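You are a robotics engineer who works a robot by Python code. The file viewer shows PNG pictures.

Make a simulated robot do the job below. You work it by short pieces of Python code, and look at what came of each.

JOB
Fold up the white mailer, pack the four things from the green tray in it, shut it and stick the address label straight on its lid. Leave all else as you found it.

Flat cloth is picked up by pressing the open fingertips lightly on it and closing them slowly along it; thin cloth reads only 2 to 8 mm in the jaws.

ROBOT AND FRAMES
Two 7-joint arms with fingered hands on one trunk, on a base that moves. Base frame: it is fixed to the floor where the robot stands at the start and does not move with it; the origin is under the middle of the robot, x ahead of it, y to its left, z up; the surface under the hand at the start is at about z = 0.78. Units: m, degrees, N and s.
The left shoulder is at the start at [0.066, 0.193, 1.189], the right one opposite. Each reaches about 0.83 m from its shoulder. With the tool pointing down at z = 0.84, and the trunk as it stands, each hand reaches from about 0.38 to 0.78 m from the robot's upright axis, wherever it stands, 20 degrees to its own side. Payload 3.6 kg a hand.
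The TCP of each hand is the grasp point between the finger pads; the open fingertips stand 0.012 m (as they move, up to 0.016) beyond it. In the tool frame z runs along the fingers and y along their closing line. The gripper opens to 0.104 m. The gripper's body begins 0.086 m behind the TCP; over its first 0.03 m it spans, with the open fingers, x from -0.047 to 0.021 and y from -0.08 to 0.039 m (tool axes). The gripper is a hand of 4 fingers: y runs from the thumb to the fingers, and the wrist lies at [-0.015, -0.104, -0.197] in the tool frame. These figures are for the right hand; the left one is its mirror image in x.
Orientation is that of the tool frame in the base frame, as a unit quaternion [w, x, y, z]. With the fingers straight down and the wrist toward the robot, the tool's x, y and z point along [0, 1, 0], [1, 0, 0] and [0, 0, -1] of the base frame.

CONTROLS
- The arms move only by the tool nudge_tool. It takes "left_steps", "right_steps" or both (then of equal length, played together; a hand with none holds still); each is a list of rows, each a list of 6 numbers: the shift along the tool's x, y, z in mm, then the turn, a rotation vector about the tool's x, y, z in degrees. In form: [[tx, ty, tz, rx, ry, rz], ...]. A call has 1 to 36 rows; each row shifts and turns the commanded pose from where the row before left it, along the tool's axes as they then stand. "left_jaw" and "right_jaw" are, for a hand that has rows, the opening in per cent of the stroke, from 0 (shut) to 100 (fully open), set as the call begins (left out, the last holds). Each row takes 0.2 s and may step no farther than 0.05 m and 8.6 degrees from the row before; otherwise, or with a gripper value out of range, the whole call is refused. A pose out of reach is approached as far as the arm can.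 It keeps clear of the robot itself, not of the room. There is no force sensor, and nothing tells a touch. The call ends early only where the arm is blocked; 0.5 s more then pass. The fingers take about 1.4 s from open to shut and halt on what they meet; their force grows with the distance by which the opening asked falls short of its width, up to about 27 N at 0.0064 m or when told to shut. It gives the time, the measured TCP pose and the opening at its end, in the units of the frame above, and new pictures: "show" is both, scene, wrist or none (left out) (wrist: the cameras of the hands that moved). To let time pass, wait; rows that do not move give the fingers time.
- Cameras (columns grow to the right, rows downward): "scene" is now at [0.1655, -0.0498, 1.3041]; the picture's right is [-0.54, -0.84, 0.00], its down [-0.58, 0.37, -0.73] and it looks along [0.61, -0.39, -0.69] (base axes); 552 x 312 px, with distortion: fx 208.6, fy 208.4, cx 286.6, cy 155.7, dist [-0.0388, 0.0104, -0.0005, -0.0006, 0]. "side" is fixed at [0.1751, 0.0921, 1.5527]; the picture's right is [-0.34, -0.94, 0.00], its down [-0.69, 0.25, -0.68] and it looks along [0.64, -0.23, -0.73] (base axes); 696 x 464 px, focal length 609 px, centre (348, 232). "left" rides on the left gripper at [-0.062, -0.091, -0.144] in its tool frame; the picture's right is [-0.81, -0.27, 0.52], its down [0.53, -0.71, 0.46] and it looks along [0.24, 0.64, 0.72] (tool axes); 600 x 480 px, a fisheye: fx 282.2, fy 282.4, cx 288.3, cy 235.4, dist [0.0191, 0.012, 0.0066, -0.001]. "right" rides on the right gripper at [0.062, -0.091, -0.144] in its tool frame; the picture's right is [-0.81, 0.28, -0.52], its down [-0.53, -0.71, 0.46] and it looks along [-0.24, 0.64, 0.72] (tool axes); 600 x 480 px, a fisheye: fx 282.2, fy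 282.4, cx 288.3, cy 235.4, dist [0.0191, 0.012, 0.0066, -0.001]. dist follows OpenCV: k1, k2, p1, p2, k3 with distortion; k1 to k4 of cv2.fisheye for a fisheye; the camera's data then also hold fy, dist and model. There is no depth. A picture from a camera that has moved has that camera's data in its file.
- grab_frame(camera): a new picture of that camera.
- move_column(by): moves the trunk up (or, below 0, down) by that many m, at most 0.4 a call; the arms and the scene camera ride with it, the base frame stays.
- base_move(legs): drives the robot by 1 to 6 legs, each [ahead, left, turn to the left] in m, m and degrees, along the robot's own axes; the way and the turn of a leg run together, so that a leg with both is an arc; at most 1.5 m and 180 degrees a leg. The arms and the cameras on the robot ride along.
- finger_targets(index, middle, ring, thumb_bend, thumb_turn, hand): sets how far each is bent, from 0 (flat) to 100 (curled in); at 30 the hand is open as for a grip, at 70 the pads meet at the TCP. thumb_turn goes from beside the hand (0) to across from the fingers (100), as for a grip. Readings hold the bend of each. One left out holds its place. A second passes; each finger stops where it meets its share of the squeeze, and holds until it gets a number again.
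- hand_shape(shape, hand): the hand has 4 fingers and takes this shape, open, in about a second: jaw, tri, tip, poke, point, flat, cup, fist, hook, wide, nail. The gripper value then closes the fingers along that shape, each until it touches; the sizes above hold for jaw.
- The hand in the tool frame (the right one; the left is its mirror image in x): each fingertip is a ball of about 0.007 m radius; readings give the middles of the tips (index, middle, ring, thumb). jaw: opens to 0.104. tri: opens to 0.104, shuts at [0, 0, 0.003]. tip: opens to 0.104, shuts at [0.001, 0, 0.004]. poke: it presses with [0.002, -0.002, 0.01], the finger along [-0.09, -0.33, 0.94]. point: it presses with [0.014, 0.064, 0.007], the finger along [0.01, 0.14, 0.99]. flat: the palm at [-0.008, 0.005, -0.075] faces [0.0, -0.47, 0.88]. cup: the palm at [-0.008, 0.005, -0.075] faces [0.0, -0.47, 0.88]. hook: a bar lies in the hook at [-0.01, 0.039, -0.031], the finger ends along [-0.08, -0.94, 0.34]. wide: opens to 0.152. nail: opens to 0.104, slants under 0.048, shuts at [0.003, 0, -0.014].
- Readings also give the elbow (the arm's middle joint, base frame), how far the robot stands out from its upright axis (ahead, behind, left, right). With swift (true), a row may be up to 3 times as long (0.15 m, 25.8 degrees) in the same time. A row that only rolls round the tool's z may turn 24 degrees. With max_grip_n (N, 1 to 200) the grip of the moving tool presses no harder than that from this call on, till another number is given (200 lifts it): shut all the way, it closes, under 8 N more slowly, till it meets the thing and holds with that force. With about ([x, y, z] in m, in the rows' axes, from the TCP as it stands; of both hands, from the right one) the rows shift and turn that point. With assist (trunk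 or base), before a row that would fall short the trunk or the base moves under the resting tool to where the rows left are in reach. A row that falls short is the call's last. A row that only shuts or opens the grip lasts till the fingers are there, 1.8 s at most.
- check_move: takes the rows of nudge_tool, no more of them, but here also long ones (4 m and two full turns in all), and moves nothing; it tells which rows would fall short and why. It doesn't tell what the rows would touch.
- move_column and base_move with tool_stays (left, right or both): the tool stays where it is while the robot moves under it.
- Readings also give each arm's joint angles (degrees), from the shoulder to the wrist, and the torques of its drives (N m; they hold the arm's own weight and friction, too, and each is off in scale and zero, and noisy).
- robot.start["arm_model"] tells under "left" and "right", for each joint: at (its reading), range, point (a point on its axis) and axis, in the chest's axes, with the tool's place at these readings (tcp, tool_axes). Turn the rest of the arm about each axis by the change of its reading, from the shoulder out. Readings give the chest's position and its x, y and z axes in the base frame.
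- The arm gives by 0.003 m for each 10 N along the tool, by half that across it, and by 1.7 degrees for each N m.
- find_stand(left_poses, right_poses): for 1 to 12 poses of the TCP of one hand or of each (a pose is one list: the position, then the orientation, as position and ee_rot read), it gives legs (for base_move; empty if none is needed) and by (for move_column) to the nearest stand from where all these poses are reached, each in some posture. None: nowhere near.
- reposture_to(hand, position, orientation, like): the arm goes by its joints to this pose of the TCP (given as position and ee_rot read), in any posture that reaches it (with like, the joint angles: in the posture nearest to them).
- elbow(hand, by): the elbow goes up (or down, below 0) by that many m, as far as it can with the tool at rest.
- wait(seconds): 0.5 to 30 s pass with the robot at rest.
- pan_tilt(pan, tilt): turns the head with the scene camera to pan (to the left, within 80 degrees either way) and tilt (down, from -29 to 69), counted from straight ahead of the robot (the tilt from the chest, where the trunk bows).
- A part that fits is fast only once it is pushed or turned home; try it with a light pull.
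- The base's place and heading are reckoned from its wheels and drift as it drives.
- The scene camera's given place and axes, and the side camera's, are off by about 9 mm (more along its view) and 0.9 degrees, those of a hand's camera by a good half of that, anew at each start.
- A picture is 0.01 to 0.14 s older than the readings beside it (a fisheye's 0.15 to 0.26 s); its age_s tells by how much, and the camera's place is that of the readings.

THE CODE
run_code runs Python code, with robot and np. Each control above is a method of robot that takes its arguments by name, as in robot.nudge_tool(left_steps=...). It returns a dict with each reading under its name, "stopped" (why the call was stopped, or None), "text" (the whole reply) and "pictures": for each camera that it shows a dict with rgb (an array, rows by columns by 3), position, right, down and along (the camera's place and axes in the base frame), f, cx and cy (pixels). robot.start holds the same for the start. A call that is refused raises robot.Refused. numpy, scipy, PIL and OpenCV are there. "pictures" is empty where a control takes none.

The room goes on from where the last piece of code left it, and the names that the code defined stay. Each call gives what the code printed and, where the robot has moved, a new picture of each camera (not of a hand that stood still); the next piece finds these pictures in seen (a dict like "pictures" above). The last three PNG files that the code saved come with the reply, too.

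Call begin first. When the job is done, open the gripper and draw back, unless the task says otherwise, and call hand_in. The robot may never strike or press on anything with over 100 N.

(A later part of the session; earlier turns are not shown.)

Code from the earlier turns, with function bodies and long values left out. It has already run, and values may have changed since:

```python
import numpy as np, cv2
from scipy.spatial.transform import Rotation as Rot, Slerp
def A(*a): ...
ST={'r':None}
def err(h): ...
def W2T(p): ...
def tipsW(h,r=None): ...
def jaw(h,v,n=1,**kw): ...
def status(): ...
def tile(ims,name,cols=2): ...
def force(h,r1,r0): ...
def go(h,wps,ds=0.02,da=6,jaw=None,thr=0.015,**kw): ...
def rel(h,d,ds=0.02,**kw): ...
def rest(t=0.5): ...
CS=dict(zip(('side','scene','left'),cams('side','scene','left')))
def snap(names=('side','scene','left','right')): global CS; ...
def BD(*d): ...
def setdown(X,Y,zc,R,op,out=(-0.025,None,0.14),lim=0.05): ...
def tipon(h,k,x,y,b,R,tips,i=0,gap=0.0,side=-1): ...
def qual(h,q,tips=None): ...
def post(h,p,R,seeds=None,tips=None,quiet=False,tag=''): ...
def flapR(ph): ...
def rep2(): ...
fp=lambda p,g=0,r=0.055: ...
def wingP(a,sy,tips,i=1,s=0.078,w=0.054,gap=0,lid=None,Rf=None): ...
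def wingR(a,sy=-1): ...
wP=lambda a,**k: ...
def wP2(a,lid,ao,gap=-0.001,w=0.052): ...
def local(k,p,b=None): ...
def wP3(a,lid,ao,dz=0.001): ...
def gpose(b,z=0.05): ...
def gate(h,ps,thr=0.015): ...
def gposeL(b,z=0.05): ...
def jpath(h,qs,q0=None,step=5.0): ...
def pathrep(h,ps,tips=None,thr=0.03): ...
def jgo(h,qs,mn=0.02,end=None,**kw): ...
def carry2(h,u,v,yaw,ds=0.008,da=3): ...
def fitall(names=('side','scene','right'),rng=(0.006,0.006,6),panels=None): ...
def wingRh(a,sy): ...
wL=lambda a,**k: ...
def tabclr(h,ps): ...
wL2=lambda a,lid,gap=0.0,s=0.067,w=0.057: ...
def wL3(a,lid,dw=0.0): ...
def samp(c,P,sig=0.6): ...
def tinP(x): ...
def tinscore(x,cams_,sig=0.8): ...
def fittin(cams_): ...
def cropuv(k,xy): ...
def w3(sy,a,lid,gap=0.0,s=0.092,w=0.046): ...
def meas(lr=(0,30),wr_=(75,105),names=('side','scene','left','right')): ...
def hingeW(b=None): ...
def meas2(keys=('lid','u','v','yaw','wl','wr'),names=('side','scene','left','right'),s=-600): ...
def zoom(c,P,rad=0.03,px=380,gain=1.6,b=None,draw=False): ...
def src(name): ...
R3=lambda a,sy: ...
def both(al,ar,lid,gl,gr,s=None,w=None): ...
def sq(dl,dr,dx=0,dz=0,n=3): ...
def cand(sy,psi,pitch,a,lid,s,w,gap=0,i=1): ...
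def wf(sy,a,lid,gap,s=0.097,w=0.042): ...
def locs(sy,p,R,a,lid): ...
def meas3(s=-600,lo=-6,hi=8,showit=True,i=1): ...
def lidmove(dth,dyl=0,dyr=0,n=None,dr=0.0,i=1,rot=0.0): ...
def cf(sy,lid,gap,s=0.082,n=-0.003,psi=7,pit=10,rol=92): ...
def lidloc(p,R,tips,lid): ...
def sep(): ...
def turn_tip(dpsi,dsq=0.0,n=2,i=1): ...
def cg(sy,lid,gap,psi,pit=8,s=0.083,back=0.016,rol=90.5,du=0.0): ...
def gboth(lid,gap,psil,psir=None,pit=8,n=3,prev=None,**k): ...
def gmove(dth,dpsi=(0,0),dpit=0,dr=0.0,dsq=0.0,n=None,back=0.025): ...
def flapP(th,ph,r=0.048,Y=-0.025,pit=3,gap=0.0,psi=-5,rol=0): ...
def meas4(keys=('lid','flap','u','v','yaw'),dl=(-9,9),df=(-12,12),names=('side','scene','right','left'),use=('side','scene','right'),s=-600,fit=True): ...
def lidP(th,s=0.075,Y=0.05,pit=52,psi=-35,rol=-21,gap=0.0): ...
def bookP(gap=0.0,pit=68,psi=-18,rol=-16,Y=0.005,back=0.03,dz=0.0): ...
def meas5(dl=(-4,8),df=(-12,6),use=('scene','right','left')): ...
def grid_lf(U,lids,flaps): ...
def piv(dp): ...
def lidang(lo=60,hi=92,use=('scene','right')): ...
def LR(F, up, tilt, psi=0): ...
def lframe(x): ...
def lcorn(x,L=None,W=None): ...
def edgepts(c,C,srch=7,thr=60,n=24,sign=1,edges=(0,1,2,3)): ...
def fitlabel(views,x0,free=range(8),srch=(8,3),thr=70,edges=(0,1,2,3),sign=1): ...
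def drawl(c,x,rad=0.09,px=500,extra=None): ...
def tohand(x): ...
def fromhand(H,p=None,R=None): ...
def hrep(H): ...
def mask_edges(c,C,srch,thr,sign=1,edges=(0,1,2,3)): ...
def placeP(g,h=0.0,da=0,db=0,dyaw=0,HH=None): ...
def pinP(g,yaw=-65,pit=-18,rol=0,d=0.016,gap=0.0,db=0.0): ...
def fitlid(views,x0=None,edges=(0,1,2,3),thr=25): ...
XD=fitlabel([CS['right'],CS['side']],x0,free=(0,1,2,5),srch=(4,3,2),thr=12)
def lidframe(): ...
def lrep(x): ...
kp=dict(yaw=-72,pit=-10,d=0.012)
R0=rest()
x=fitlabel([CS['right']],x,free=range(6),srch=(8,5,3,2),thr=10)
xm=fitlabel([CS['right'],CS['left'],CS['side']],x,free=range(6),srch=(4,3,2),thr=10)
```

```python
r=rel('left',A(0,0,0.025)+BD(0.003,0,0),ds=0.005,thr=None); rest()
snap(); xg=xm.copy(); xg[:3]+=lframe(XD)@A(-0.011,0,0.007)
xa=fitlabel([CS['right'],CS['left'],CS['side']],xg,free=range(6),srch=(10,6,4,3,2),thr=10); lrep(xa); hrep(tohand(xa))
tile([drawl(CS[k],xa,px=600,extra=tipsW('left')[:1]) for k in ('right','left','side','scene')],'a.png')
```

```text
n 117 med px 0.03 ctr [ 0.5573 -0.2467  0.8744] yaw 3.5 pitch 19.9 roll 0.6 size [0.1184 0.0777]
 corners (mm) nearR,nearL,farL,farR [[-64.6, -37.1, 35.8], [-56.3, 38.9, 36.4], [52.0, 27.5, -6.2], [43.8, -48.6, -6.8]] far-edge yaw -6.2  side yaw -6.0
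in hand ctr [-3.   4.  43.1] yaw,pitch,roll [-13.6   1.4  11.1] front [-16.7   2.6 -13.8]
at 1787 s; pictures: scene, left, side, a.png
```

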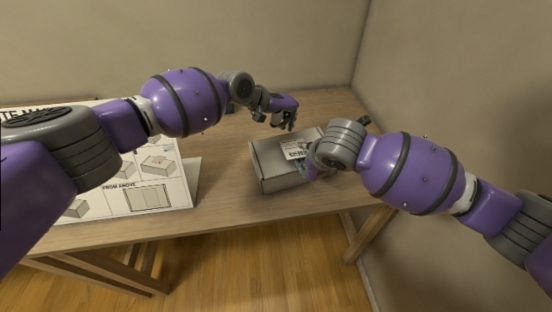

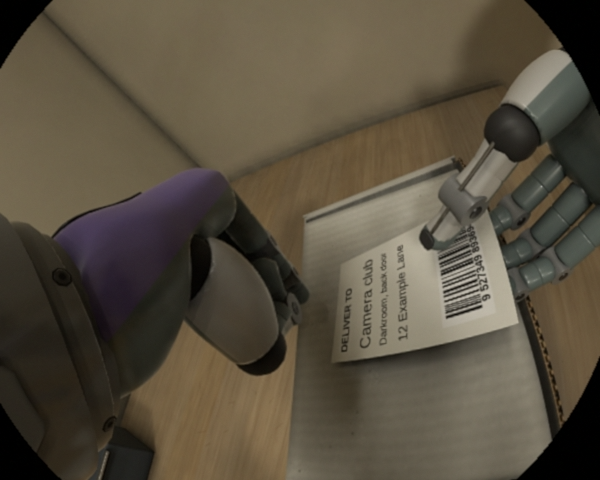

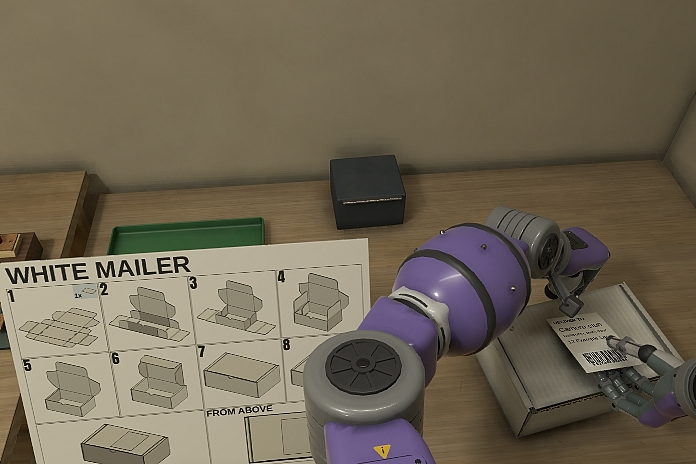

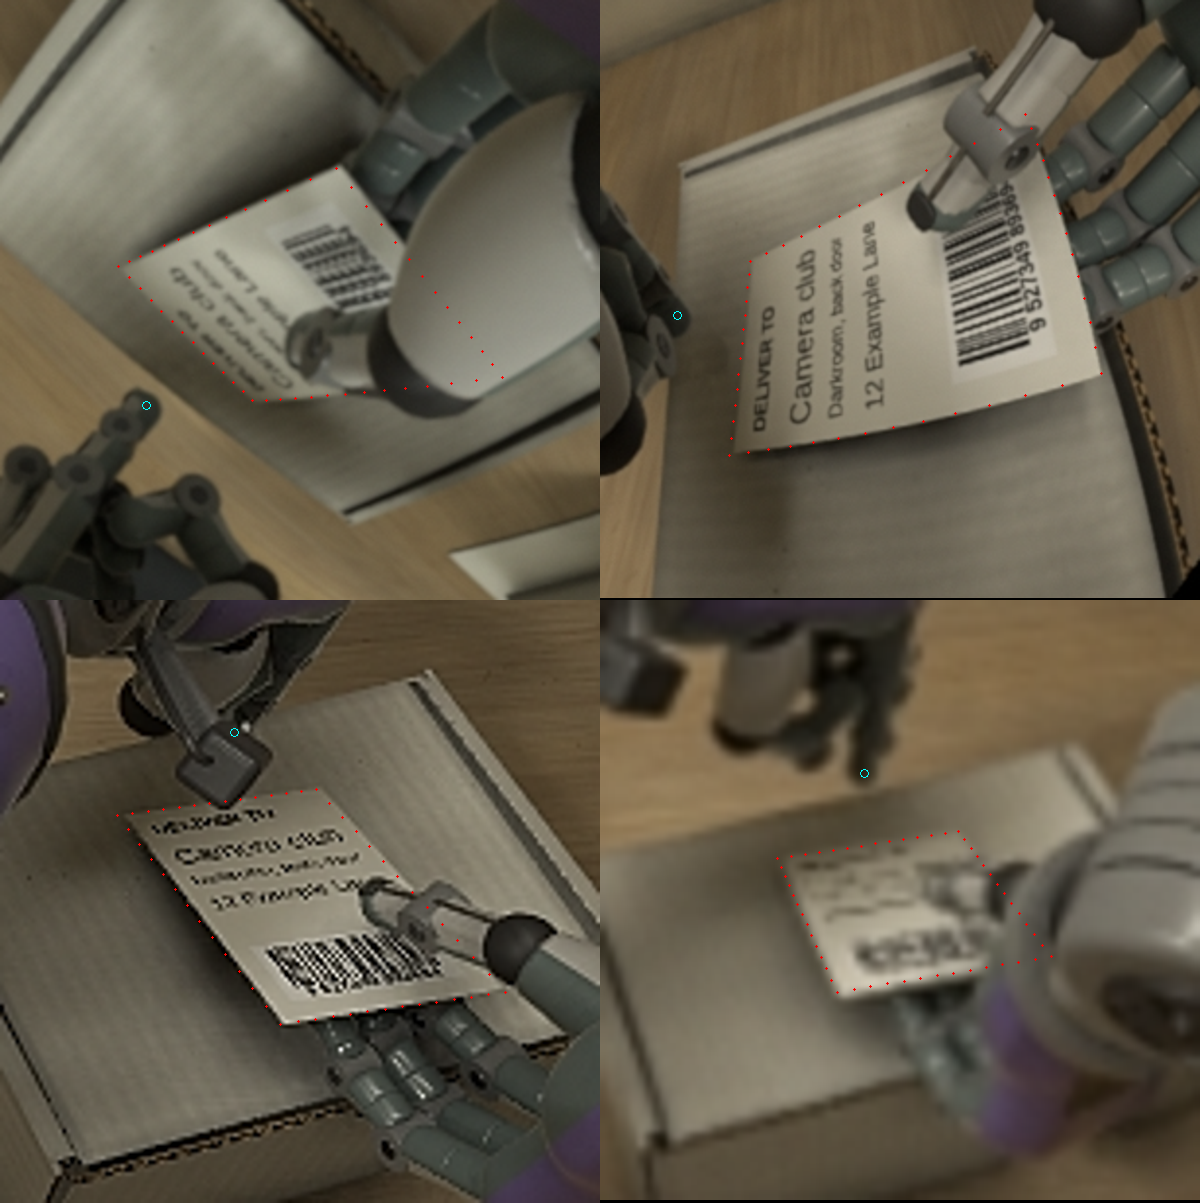

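```python
jaw('right',0,n=8,max_grip_n=5); rest(); print(ST['r']['right_fingertips'],ST['r']['right_width'])
snap()
xa=fitlabel([CS['right'],CS['left'],CS['side']],xa,free=range(6),srch=(12,8,5,3,2),thr=10); lrep(xa); hrep(tohand(xa))
tile([drawl(CS[k],xa,px=600,extra=tipsW('left')[:1]) for k in ('right','left','side','scene')],'a.png')
```

```text
[[0.0062, 0.0051, 0.0036], [-0.0107, 0.0033, 0.0028], [-0.0279, 0.0004, 0.0012], [0.0001, -0.0073, 0.0032]] 0.0001
n 116 med px 0.02 ctr [ 0.5609 -0.2459  0.8808] yaw 4.6 pitch 18.7 roll -1.1 size [0.1184 0.0777]
 corners (mm) nearR,nearL,farL,farR [[-60.1, -38.2, 42.2], [-54.2, 38.1, 40.5], [55.2, 28.8, 0.1], [49.3, -47.5, 1.7]] far-edge yaw -4.4  side yaw -4.8
in hand ctr [-1.8 -3.2 44.2] yaw,pitch,roll [-12.7   0.1   8.9] front [-14.7  -3.2 -12.8]
at 1791 s; pictures: scene, right, side, a.png
```

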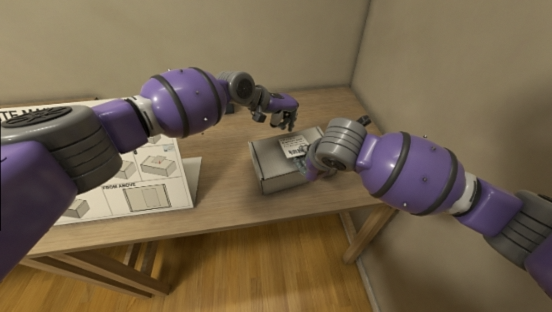

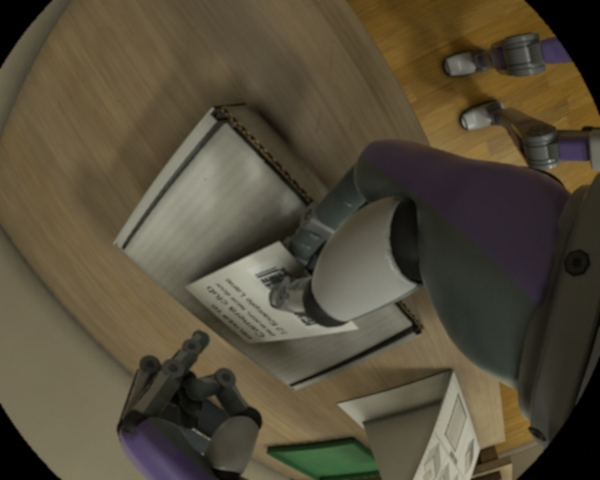

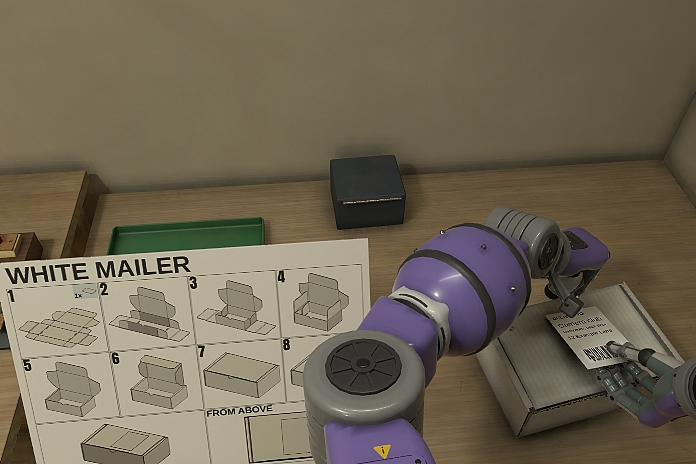

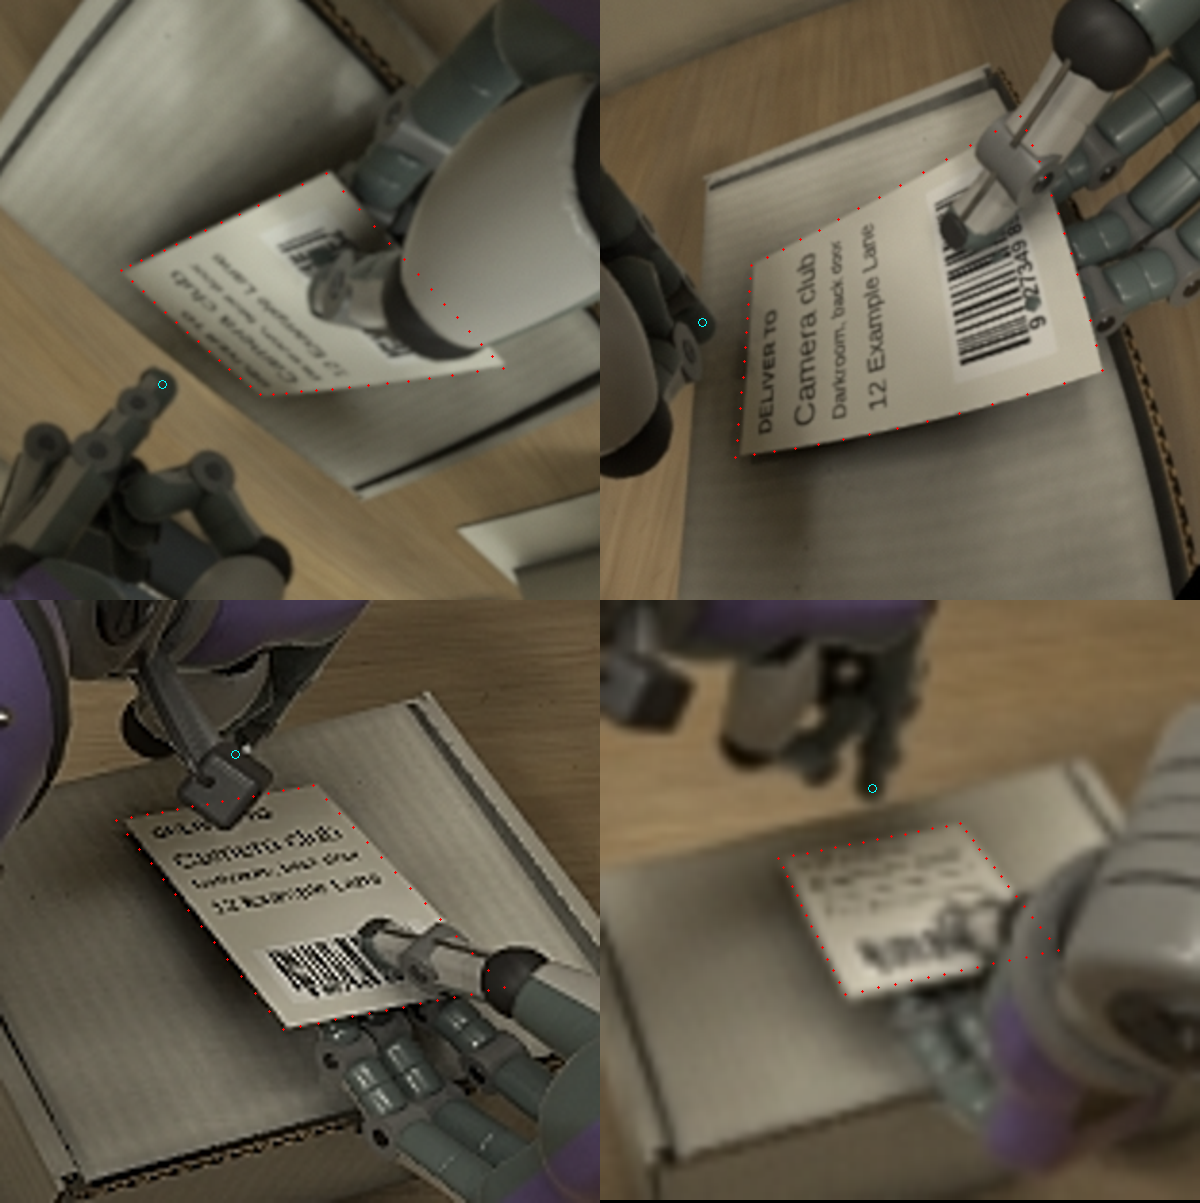

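```python
H=tohand(xa)
def lfit(xg,srch=(6,4,3,2),names=('right','left','side'),show_=True):
    snap(); x=fitlabel([CS[k] for k in names],xg,free=range(6),srch=srch,thr=9); lrep(x)
    if show_: tile([drawl(CS[k],x,px=600,extra=tipsW('left')[:1]) for k in ('right','left','side','scene')],'a.png')
    return x
wp=[placeP(18,h=0.003,da=0.0)]
r=go('right',wp,ds=0.004,da=2,thr=0.012); rest(); status()
xa=lfit(fromhand(H)); H=tohand(xa); hrep(H)
r=go('right',[placeP(17.5,h=-0.004)],ds=0.003,da=2,thr=0.012); rest()
xa=lfit(fromhand(H))
```

```text
left T [ 0.6212 -0.2399  0.8908] q [100  19 -87  60  94 -36 -21] el [0.368 0.089 1.117] err [2.7 0.5 0.2] [-0.2  0.   0.2] w 0.0 card:0.059(fore)
right T [ 0.5285 -0.2713  0.8935] q [  74   38  -65  109   37  -69 -150] el [ 0.184 -0.519  1.034] err [ 0.  -0.5  1.8] [-0.  -0.2 -0.1] w 0.0001 wallR:0.034(upper)
n 108 med px 0.04 ctr [ 0.5669 -0.2521  0.8824] yaw 9.2 pitch 16.5 roll -0.2 size [0.1184 0.0777]
 corners (mm) nearR,nearL,farL,farR [[-53.3, -49.8, 40.8], [-53.1, 26.7, 40.6], [58.2, 26.3, 4.4], [58.0, -50.2, 4.7]] far-edge yaw -0.1  side yaw -0.2
in hand ctr [-2.8 -2.8 44.1] yaw,pitch,roll [-12.7   0.2   8.7] front [-15.7  -3.  -12.9]
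n 131 med px 0.02 ctr [ 0.5666 -0.2518  0.8772] yaw 9.9 pitch 15.9 roll 2.0 size [0.1184 0.0777]
 corners (mm) nearR,nearL,farL,farR [[-53.8, -50.2, 33.6], [-53.7, 26.3, 36.3], [58.0, 27.3, 1.3], [57.8, -49.2, -1.3]] far-edge yaw -0.1  side yaw 0.5
at 1794 s; pictures: scene, right, side, a.png
```

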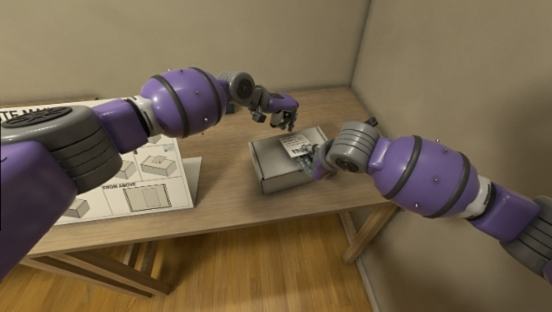

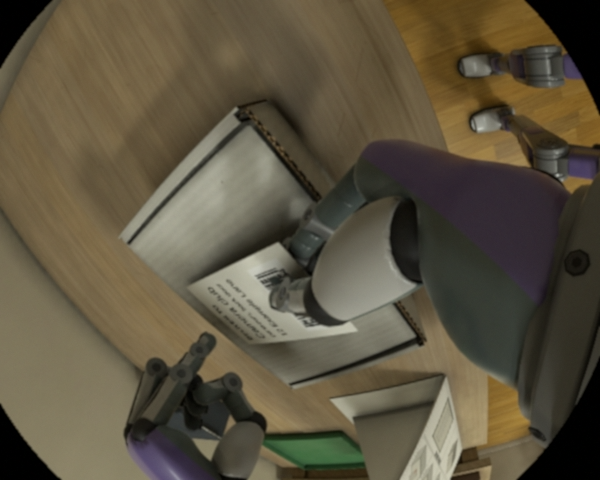

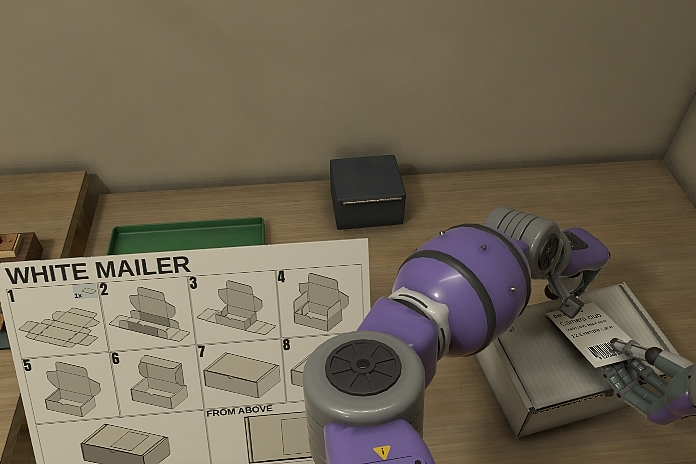

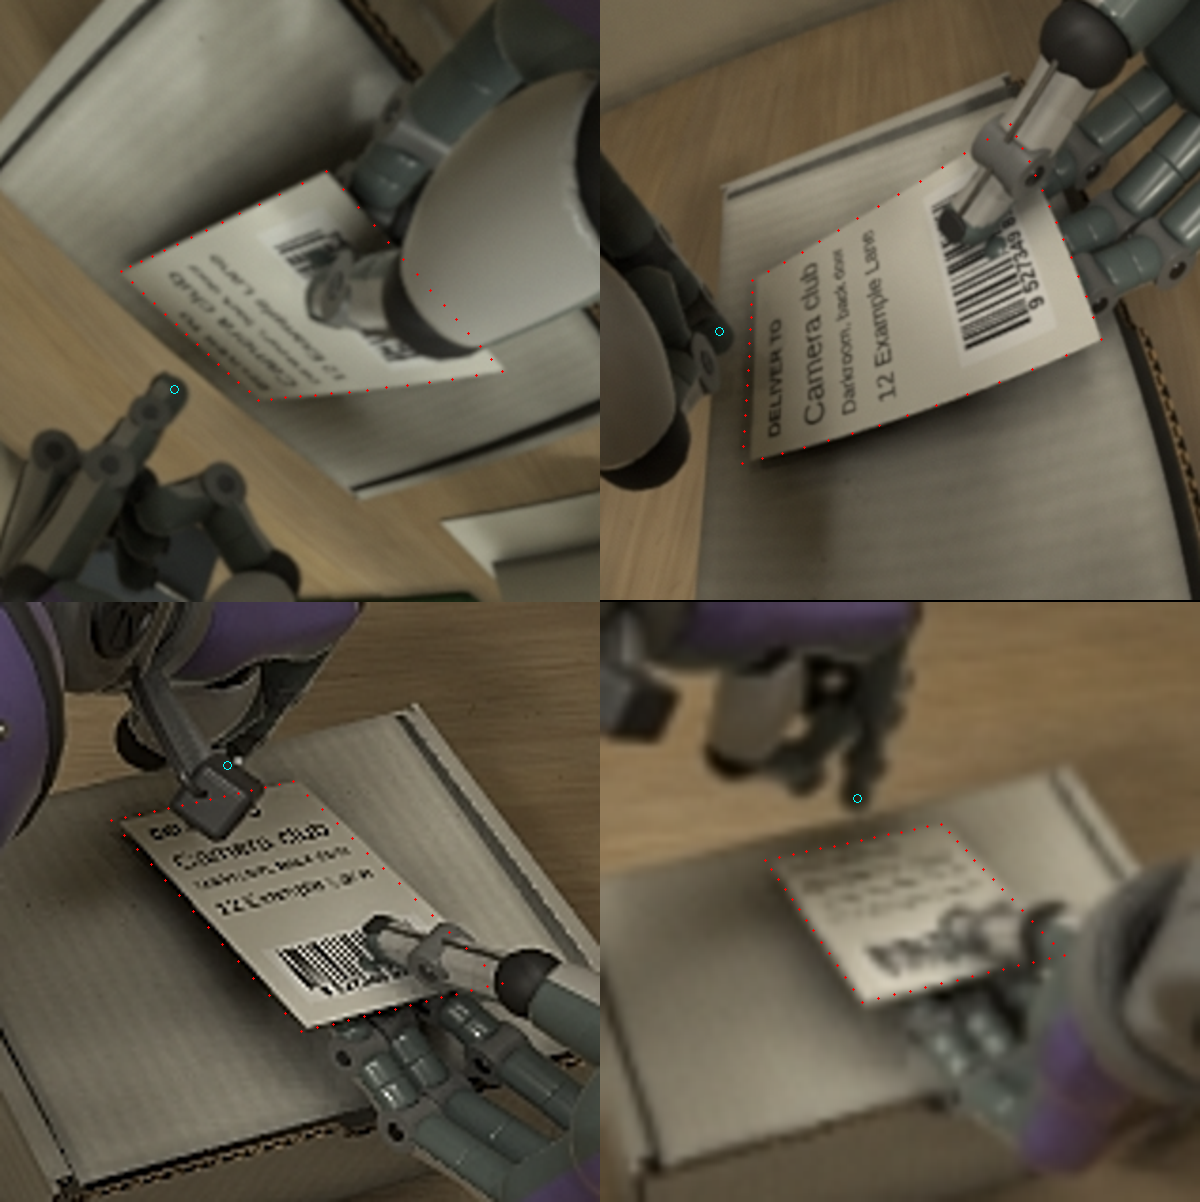

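```python
r=go('right',[placeP(19.5,h=-0.008,da=0.001)],ds=0.003,da=1,thr=0.012); rest(); status()
xa=lfit(fromhand(H),show_=False)
jaw('right',8,n=5); rest(); print(ST['r']['right_fingertips'])
xg=xa.copy(); xg[2]-=0.002
xa=lfit(xg,srch=(9,6,4,3,2))
```

```text
left T [ 0.6207 -0.2398  0.8912] q [100  19 -87  60  94 -36 -21] el [0.368 0.089 1.117] err [2.2 0.6 0.6] [-0.1 -0.1  0.2] w 0.0 card:0.060(fore)
right T [ 0.53   -0.2707  0.8868] q [  74   37  -65  107   39  -69 -151] el [ 0.186 -0.519  1.036] err [-1.1  0.6  3.3] [ 0.1  0.4 -0.3] w 0.0001 wallR:0.036(upper)
n 124 med px 0.02 ctr [ 0.5683 -0.2521  0.8735] yaw 9.8 pitch 18.0 roll 1.3 size [0.1184 0.0777]
 corners (mm) nearR,nearL,farL,farR [[-51.5, -50.6, 32.4], [-51.4, 25.9, 34.1], [58.8, 26.6, -5.1], [58.7, -49.9, -6.7]] far-edge yaw -0.1  side yaw 0.4
[[0.0061, 0.0109, 0.0042], [-0.011, 0.0115, 0.0045], [-0.0278, 0.0121, 0.0003], [-0.0004, -0.0126, 0.0031]]
n 83 med px 0.03 ctr [ 0.5678 -0.2479  0.8762] yaw 12.1 pitch 18.7 roll 0.5 size [0.1184 0.0777]
 corners (mm) nearR,nearL,farL,farR [[-49.3, -48.6, 36.2], [-52.7, 27.8, 37.0], [57.1, 33.0, -3.4], [60.4, -43.4, -4.1]] far-edge yaw 2.5  side yaw 2.7
at 1798 s; pictures: scene, right, side, a.png
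```

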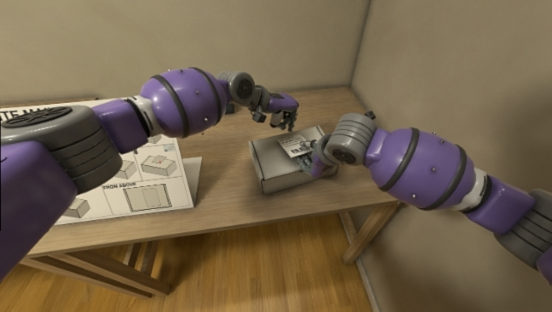

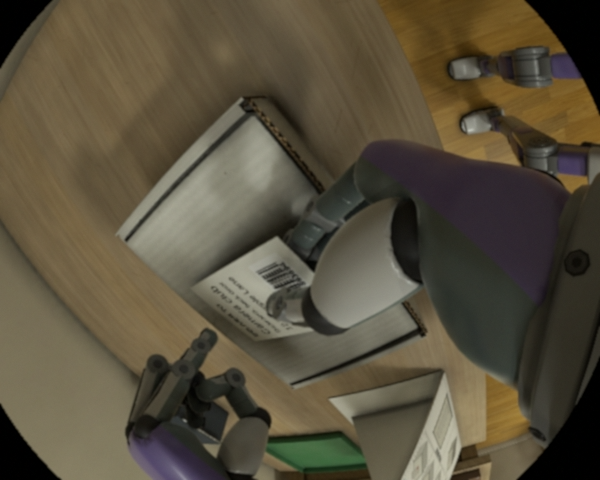

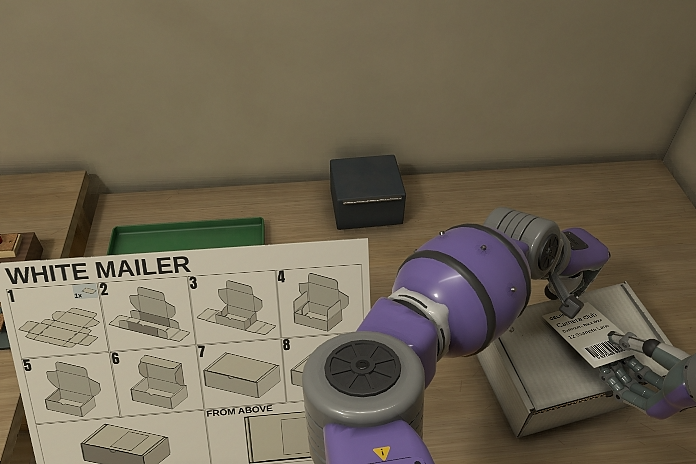

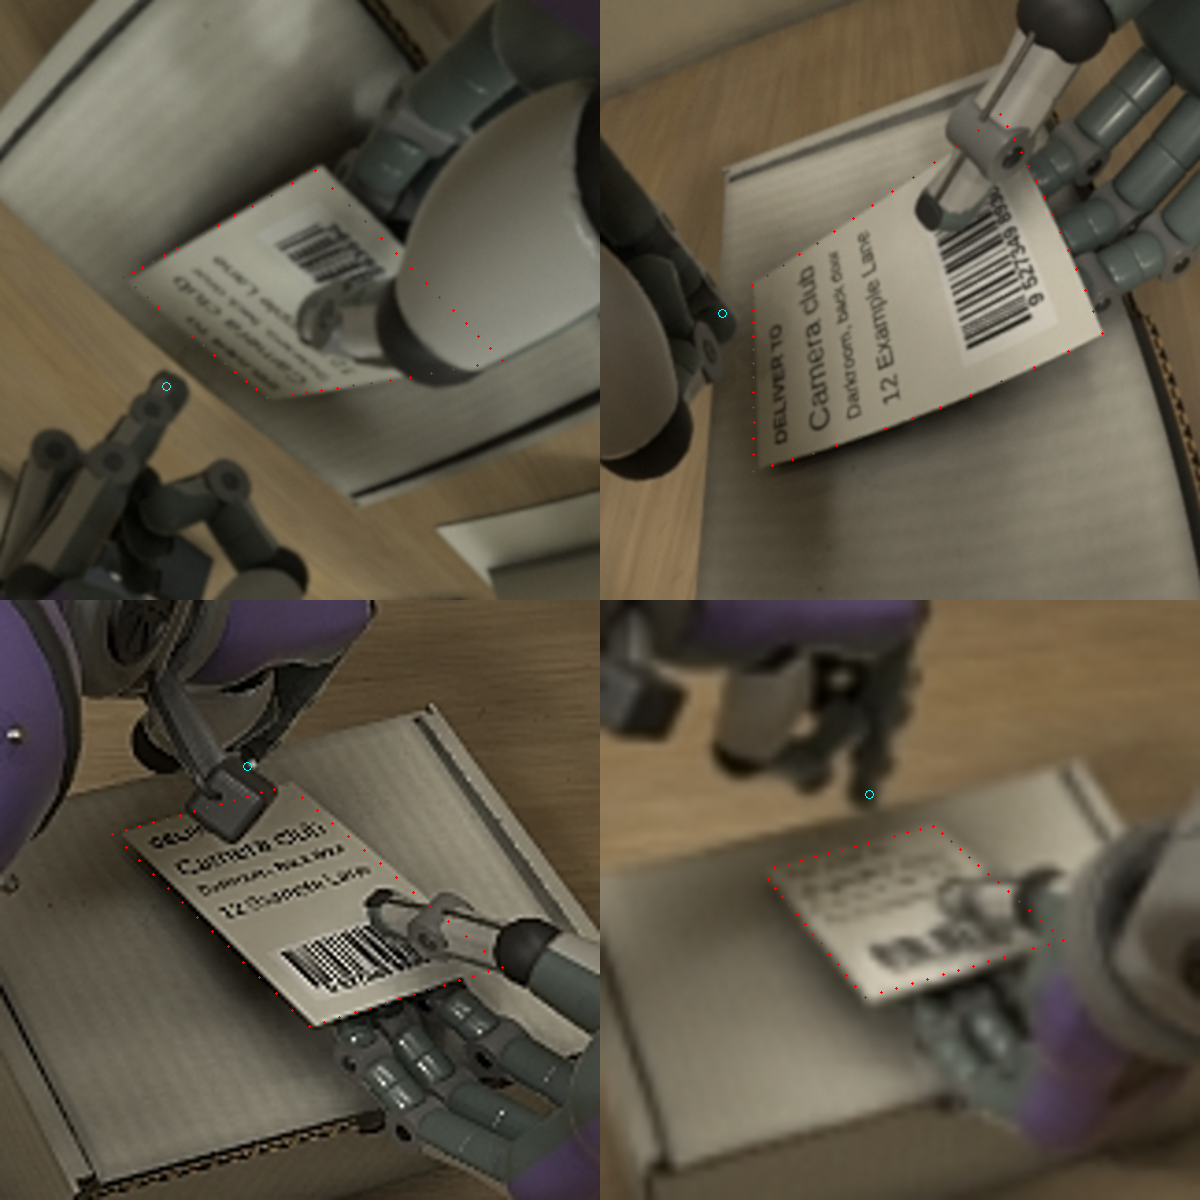

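```python
status()
r=rel('right',A(0,0,0.005)+BD(0,0.0045,0),ds=0.002,thr=0.012); rest(); status()
xg=xa.copy(); xg[:3]+=BD(0,0.002,0.001); xg[3:6]=(Rot.from_rotvec(A(0,0,np.radians(-2.5)))*Rot.from_rotvec(xa[3:6])).as_rotvec()
xa=lfit(xg,srch=(8,5,3,2))
XD2=fitlabel([CS['right'],CS['left'],CS['side']],XD,free=(0,1,2,5),srch=(4,3,2),thr=12)
```

```text
left T [ 0.6199 -0.2412  0.8926] q [100  19 -87  60  94 -36 -21] el [0.368 0.089 1.117] err [ 1.4 -0.9  2. ] [-0.1 -0.1  0.2] w 0.0 card:0.060(fore)
right T [ 0.5314 -0.2677  0.8913] q [  75   37  -65  107   40  -69 -151] el [ 0.189 -0.518  1.033] err [0.3 3.5 7.8] [ 0.4  0.5 -0.4] w 0.0073 wallR:0.038(upper)
left T [ 0.6195 -0.2401  0.891 ] q [100  19 -87  60  94 -36 -21] el [0.368 0.089 1.117] err [1.  0.3 0.4] [-0.1 -0.1  0.2] w 0.0 card:0.060(fore)
right T [ 0.531  -0.2664  0.8934] q [  75   37  -65  108   39  -70 -150] el [ 0.189 -0.52   1.034] err [0.7 0.3 4.9] [-0.2  0.1 -0.1] w 0.0075 wallR:0.038(upper)
n 120 med px 0.02 ctr [ 0.5685 -0.2472  0.8763] yaw 12.6 pitch 17.7 roll 0.3 size [0.1184 0.0777]
 corners (mm) nearR,nearL,farL,farR [[-48.4, -48.5, 35.4], [-52.5, 27.9, 35.9], [57.8, 34.1, -2.6], [61.9, -42.3, -3.1]] far-edge yaw 3.1  side yaw 3.2
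n 42 med px 0.03 ctr [ 0.563  -0.2419  0.8587] yaw 9.2 pitch -1.5 roll -0.0 size [0.146 0.209]
at 1799 s; pictures: scene, side, a.png
```

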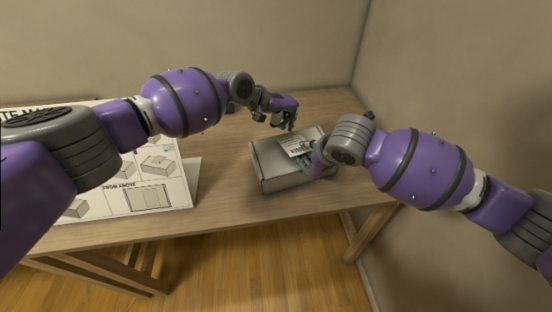

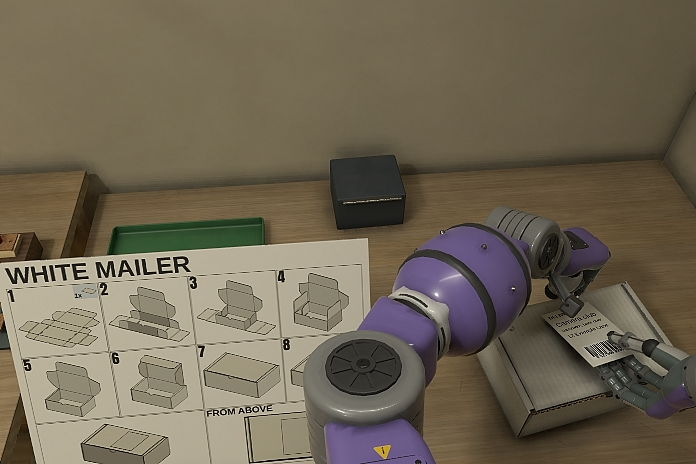

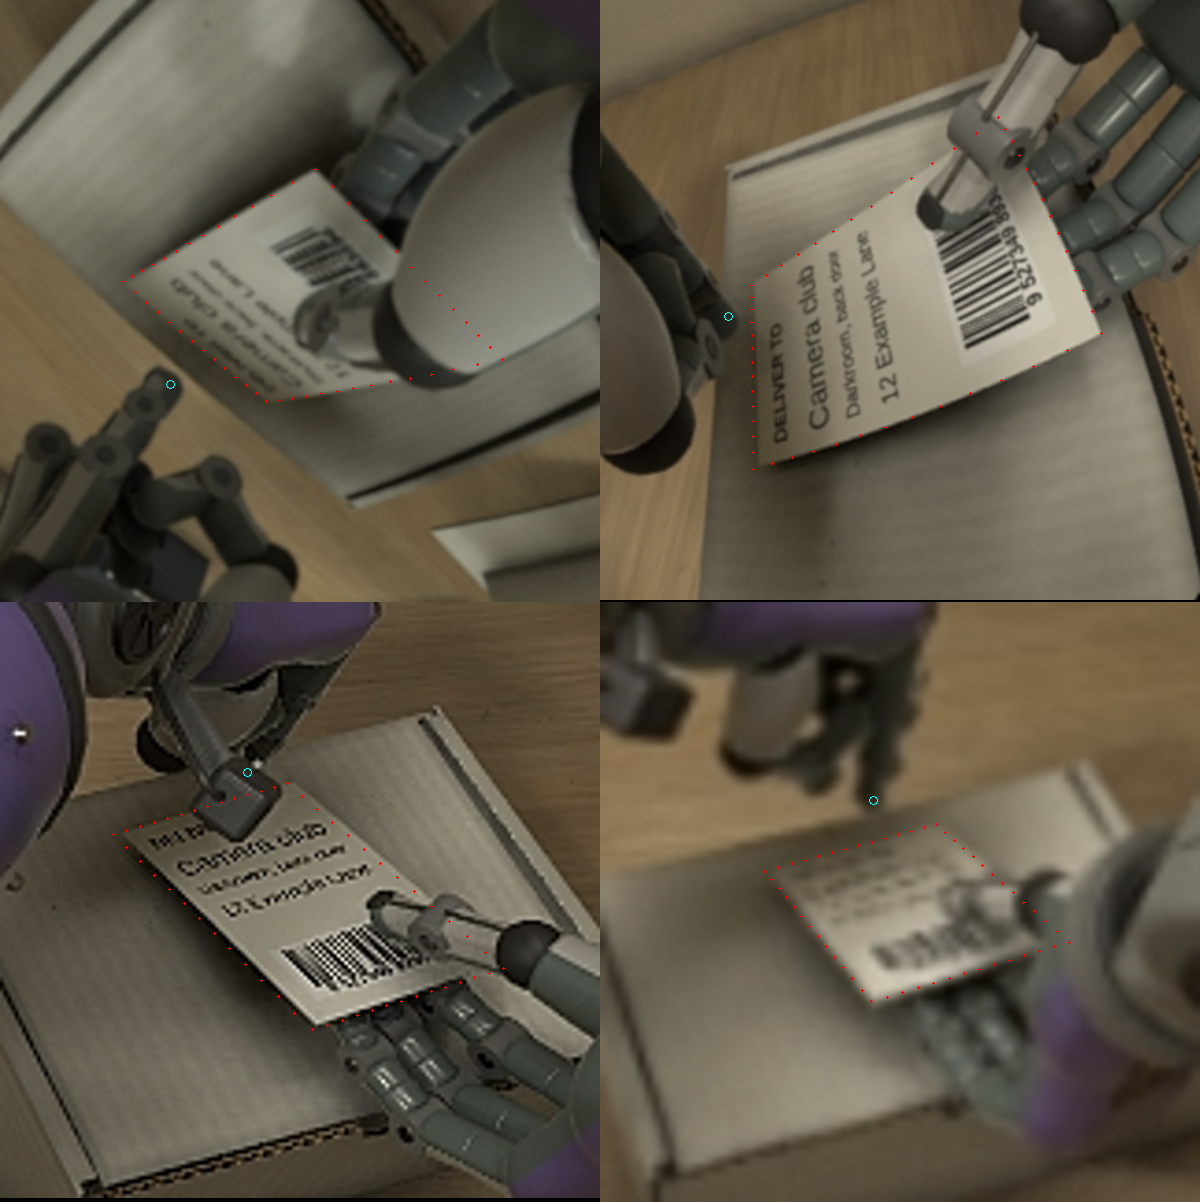

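```python
r=rel('right',A(0,0,0.008),ds=0.002,thr=0.012); rest(); status()
xg=xa.copy(); xg[2]+=0.002
xa=lfit(xg,srch=(8,5,3,2),show_=False)
Q=lframe(XD).T@lframe(xa); yw=np.degrees(np.arctan2(Q[1,0],Q[0,0])); print(yw)
r=rel('right',BD(0,np.radians(yw)*0.098,0),ds=0.0015,thr=0.012); rest(); status()
xg=xa.copy(); xg[:3]+=BD(0,np.radians(yw)*0.05,0); xg[3:6]=(Rot.from_rotvec(A(0,0,np.radians(-yw)))*Rot.from_rotvec(xa[3:6])).as_rotvec()
xa=lfit(xg,srch=(8,5,3,2))
```

```text
left T [ 0.6199 -0.2401  0.8908] q [100  19 -87  60  94 -36 -21] el [0.368 0.089 1.117] err [1.4 0.2 0.2] [-0.1 -0.1  0.2] w 0.0 card:0.060(fore)
right T [ 0.5297 -0.2659  0.8967] q [  75   37  -65  108   39  -70 -150] el [ 0.189 -0.518  1.032] err [-0.6  0.9  0.2] [ 0.  -0.1 -0.3] w 0.0067 wallR:0.038(upper)
n 160 med px 0.03 ctr [ 0.5718 -0.2495  0.8783] yaw 14.3 pitch 22.0 roll 0.1 size [0.1184 0.0777]
 corners (mm) nearR,nearL,farL,farR [[-42.6, -52.7, 41.5], [-49.0, 23.5, 41.9], [58.0, 32.7, -4.7], [64.4, -43.6, -5.0]] far-edge yaw 4.8  side yaw 4.9
4.904202560062499
left T [ 0.6198 -0.2402  0.8906] q [100  19 -87  60  94 -36 -21] el [0.368 0.089 1.117] err [1.3 0.1 0. ] [-0.2  0.   0.2] w 0.0 card:0.060(fore)
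right T [ 0.5292 -0.2588  0.8974] q [  75   36  -65  108   39  -71 -149] el [ 0.189 -0.514  1.032] err [ 0.3 -0.3  0.9] [-0.   0.  -0.4] w 0.0065 wallR:0.042(upper)
n 145 med px 0.04 ctr [ 0.5725 -0.2465  0.8776] yaw 12.0 pitch 21.3 roll 0.0 size [0.1184 0.0777]
 corners (mm) nearR,nearL,farL,farR [[-43.3, -47.8, 40.2], [-46.8, 28.6, 40.3], [61.0, 33.6, -4.9], [64.5, -42.8, -5.0]] far-edge yaw 2.6  side yaw 2.6
at 1803 s; pictures: scene, right, side, a.png
```

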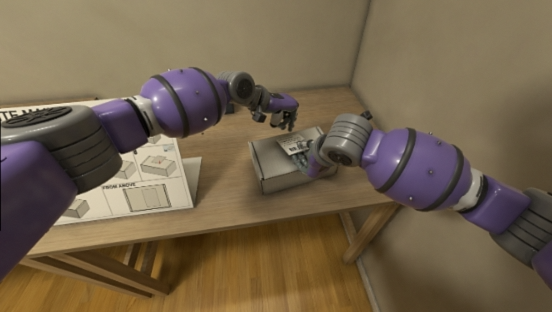

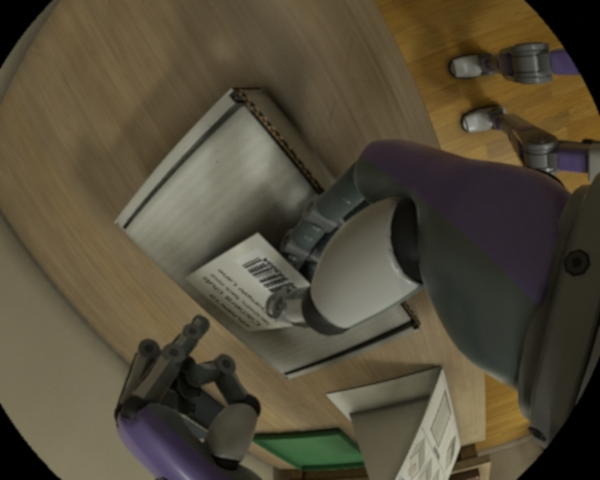

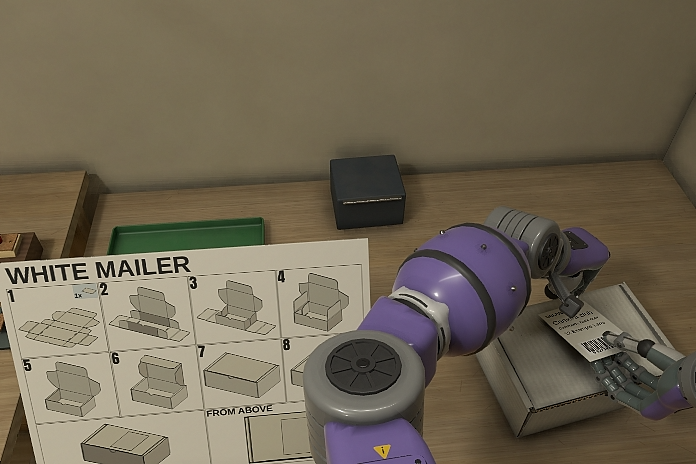

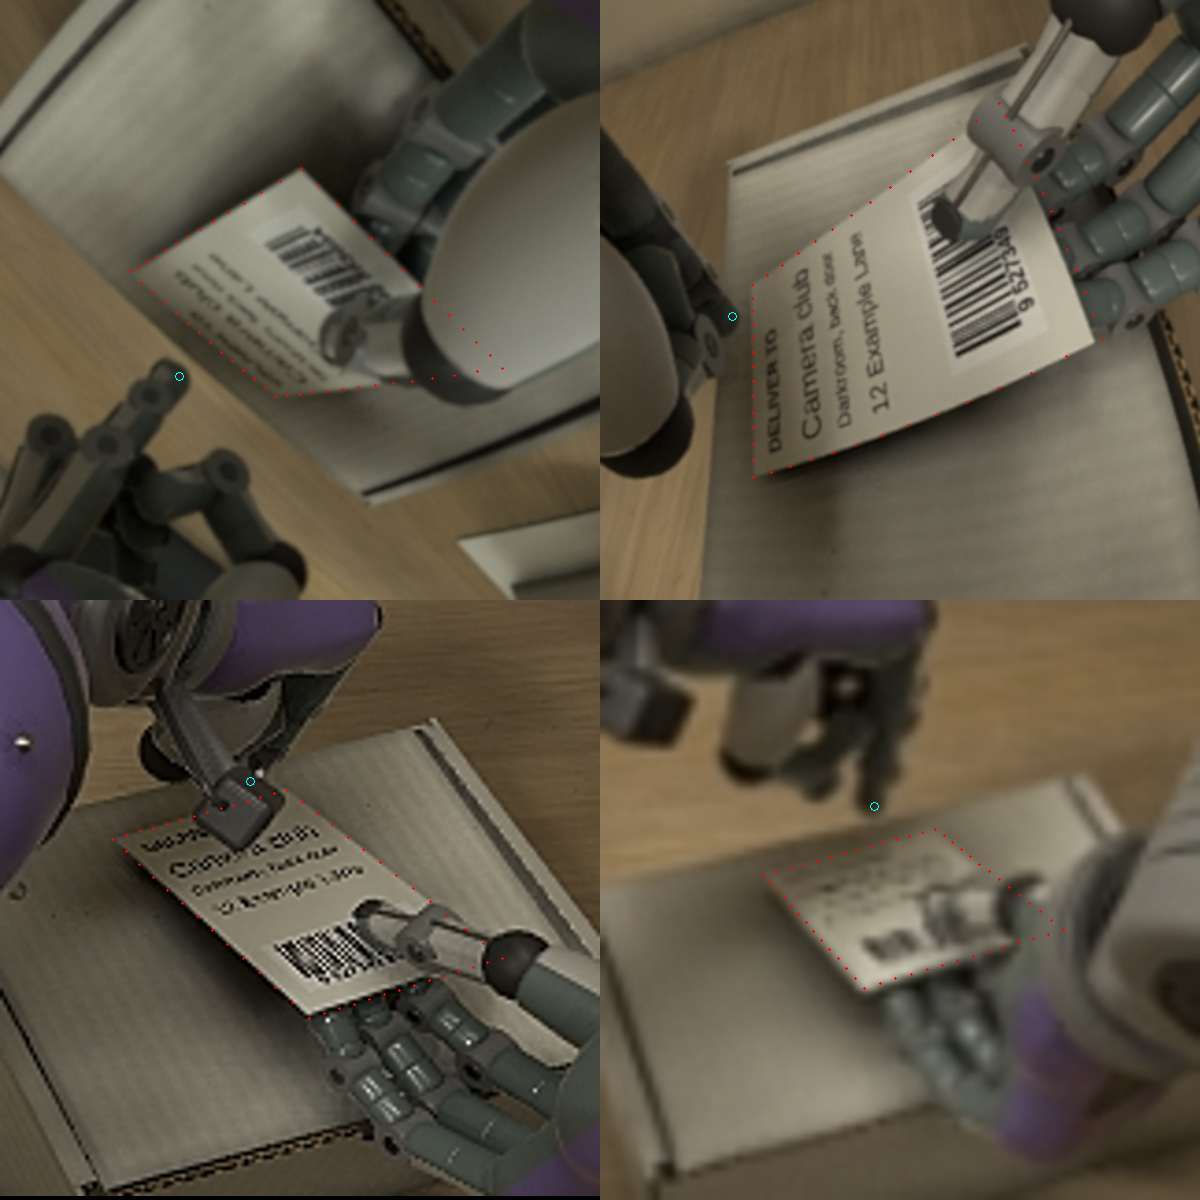

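```python
def tipsL(x): return ((tipsW('right')-x[:3])@lframe(x)*1000).round(1).tolist()
print(tipsL(xa))
r=rel('right',BD(0,0.006,0),ds=0.002,thr=0.012); status()
xg=xa.copy(); xg[:3]+=BD(0,0.002,0); xg[3:6]=(Rot.from_rotvec(A(0,0,np.radians(-2.5)))*Rot.from_rotvec(xa[3:6])).as_rotvec()
xa=lfit(xg,srch=(8,5,3,2)); print(tipsL(xa))
```

```text
[[-43.4, -9.8, -7.6], [-46.3, 6.7, -10.1], [-52.7, 22.5, -13.8], [-46.7, -0.4, 14.7]]
left T [ 0.6213 -0.2406  0.8921] q [100  19 -87  60  94 -36 -21] el [0.368 0.089 1.117] err [ 2.8 -0.3  1.5] [-0.2  0.   0.2] w 0.0 card:0.060(fore)
right T [ 0.5283 -0.2526  0.8978] q [  75   35  -65  108   38  -71 -148] el [ 0.195 -0.509  1.03 ] err [0.3 0.  1.3] [ 0.  -0.1 -0.3] w 0.0065 wallR:0.046(upper)
n 120 med px 0.03 ctr [ 0.5731 -0.2428  0.8789] yaw 9.2 pitch 21.9 roll 0.4 size [0.1184 0.0777]
 corners (mm) nearR,nearL,farL,farR [[-43.9, -41.6, 41.8], [-43.3, 34.9, 42.4], [64.1, 34.4, -4.0], [63.5, -42.1, -4.6]] far-edge yaw -0.4  side yaw -0.3
[[-43.4, -9.2, -9.0], [-47.2, 7.0, -11.9], [-54.2, 22.4, -16.1], [-47.5, 0.5, 13.0]]
at 1804 s; pictures: scene, right, side, a.png
```

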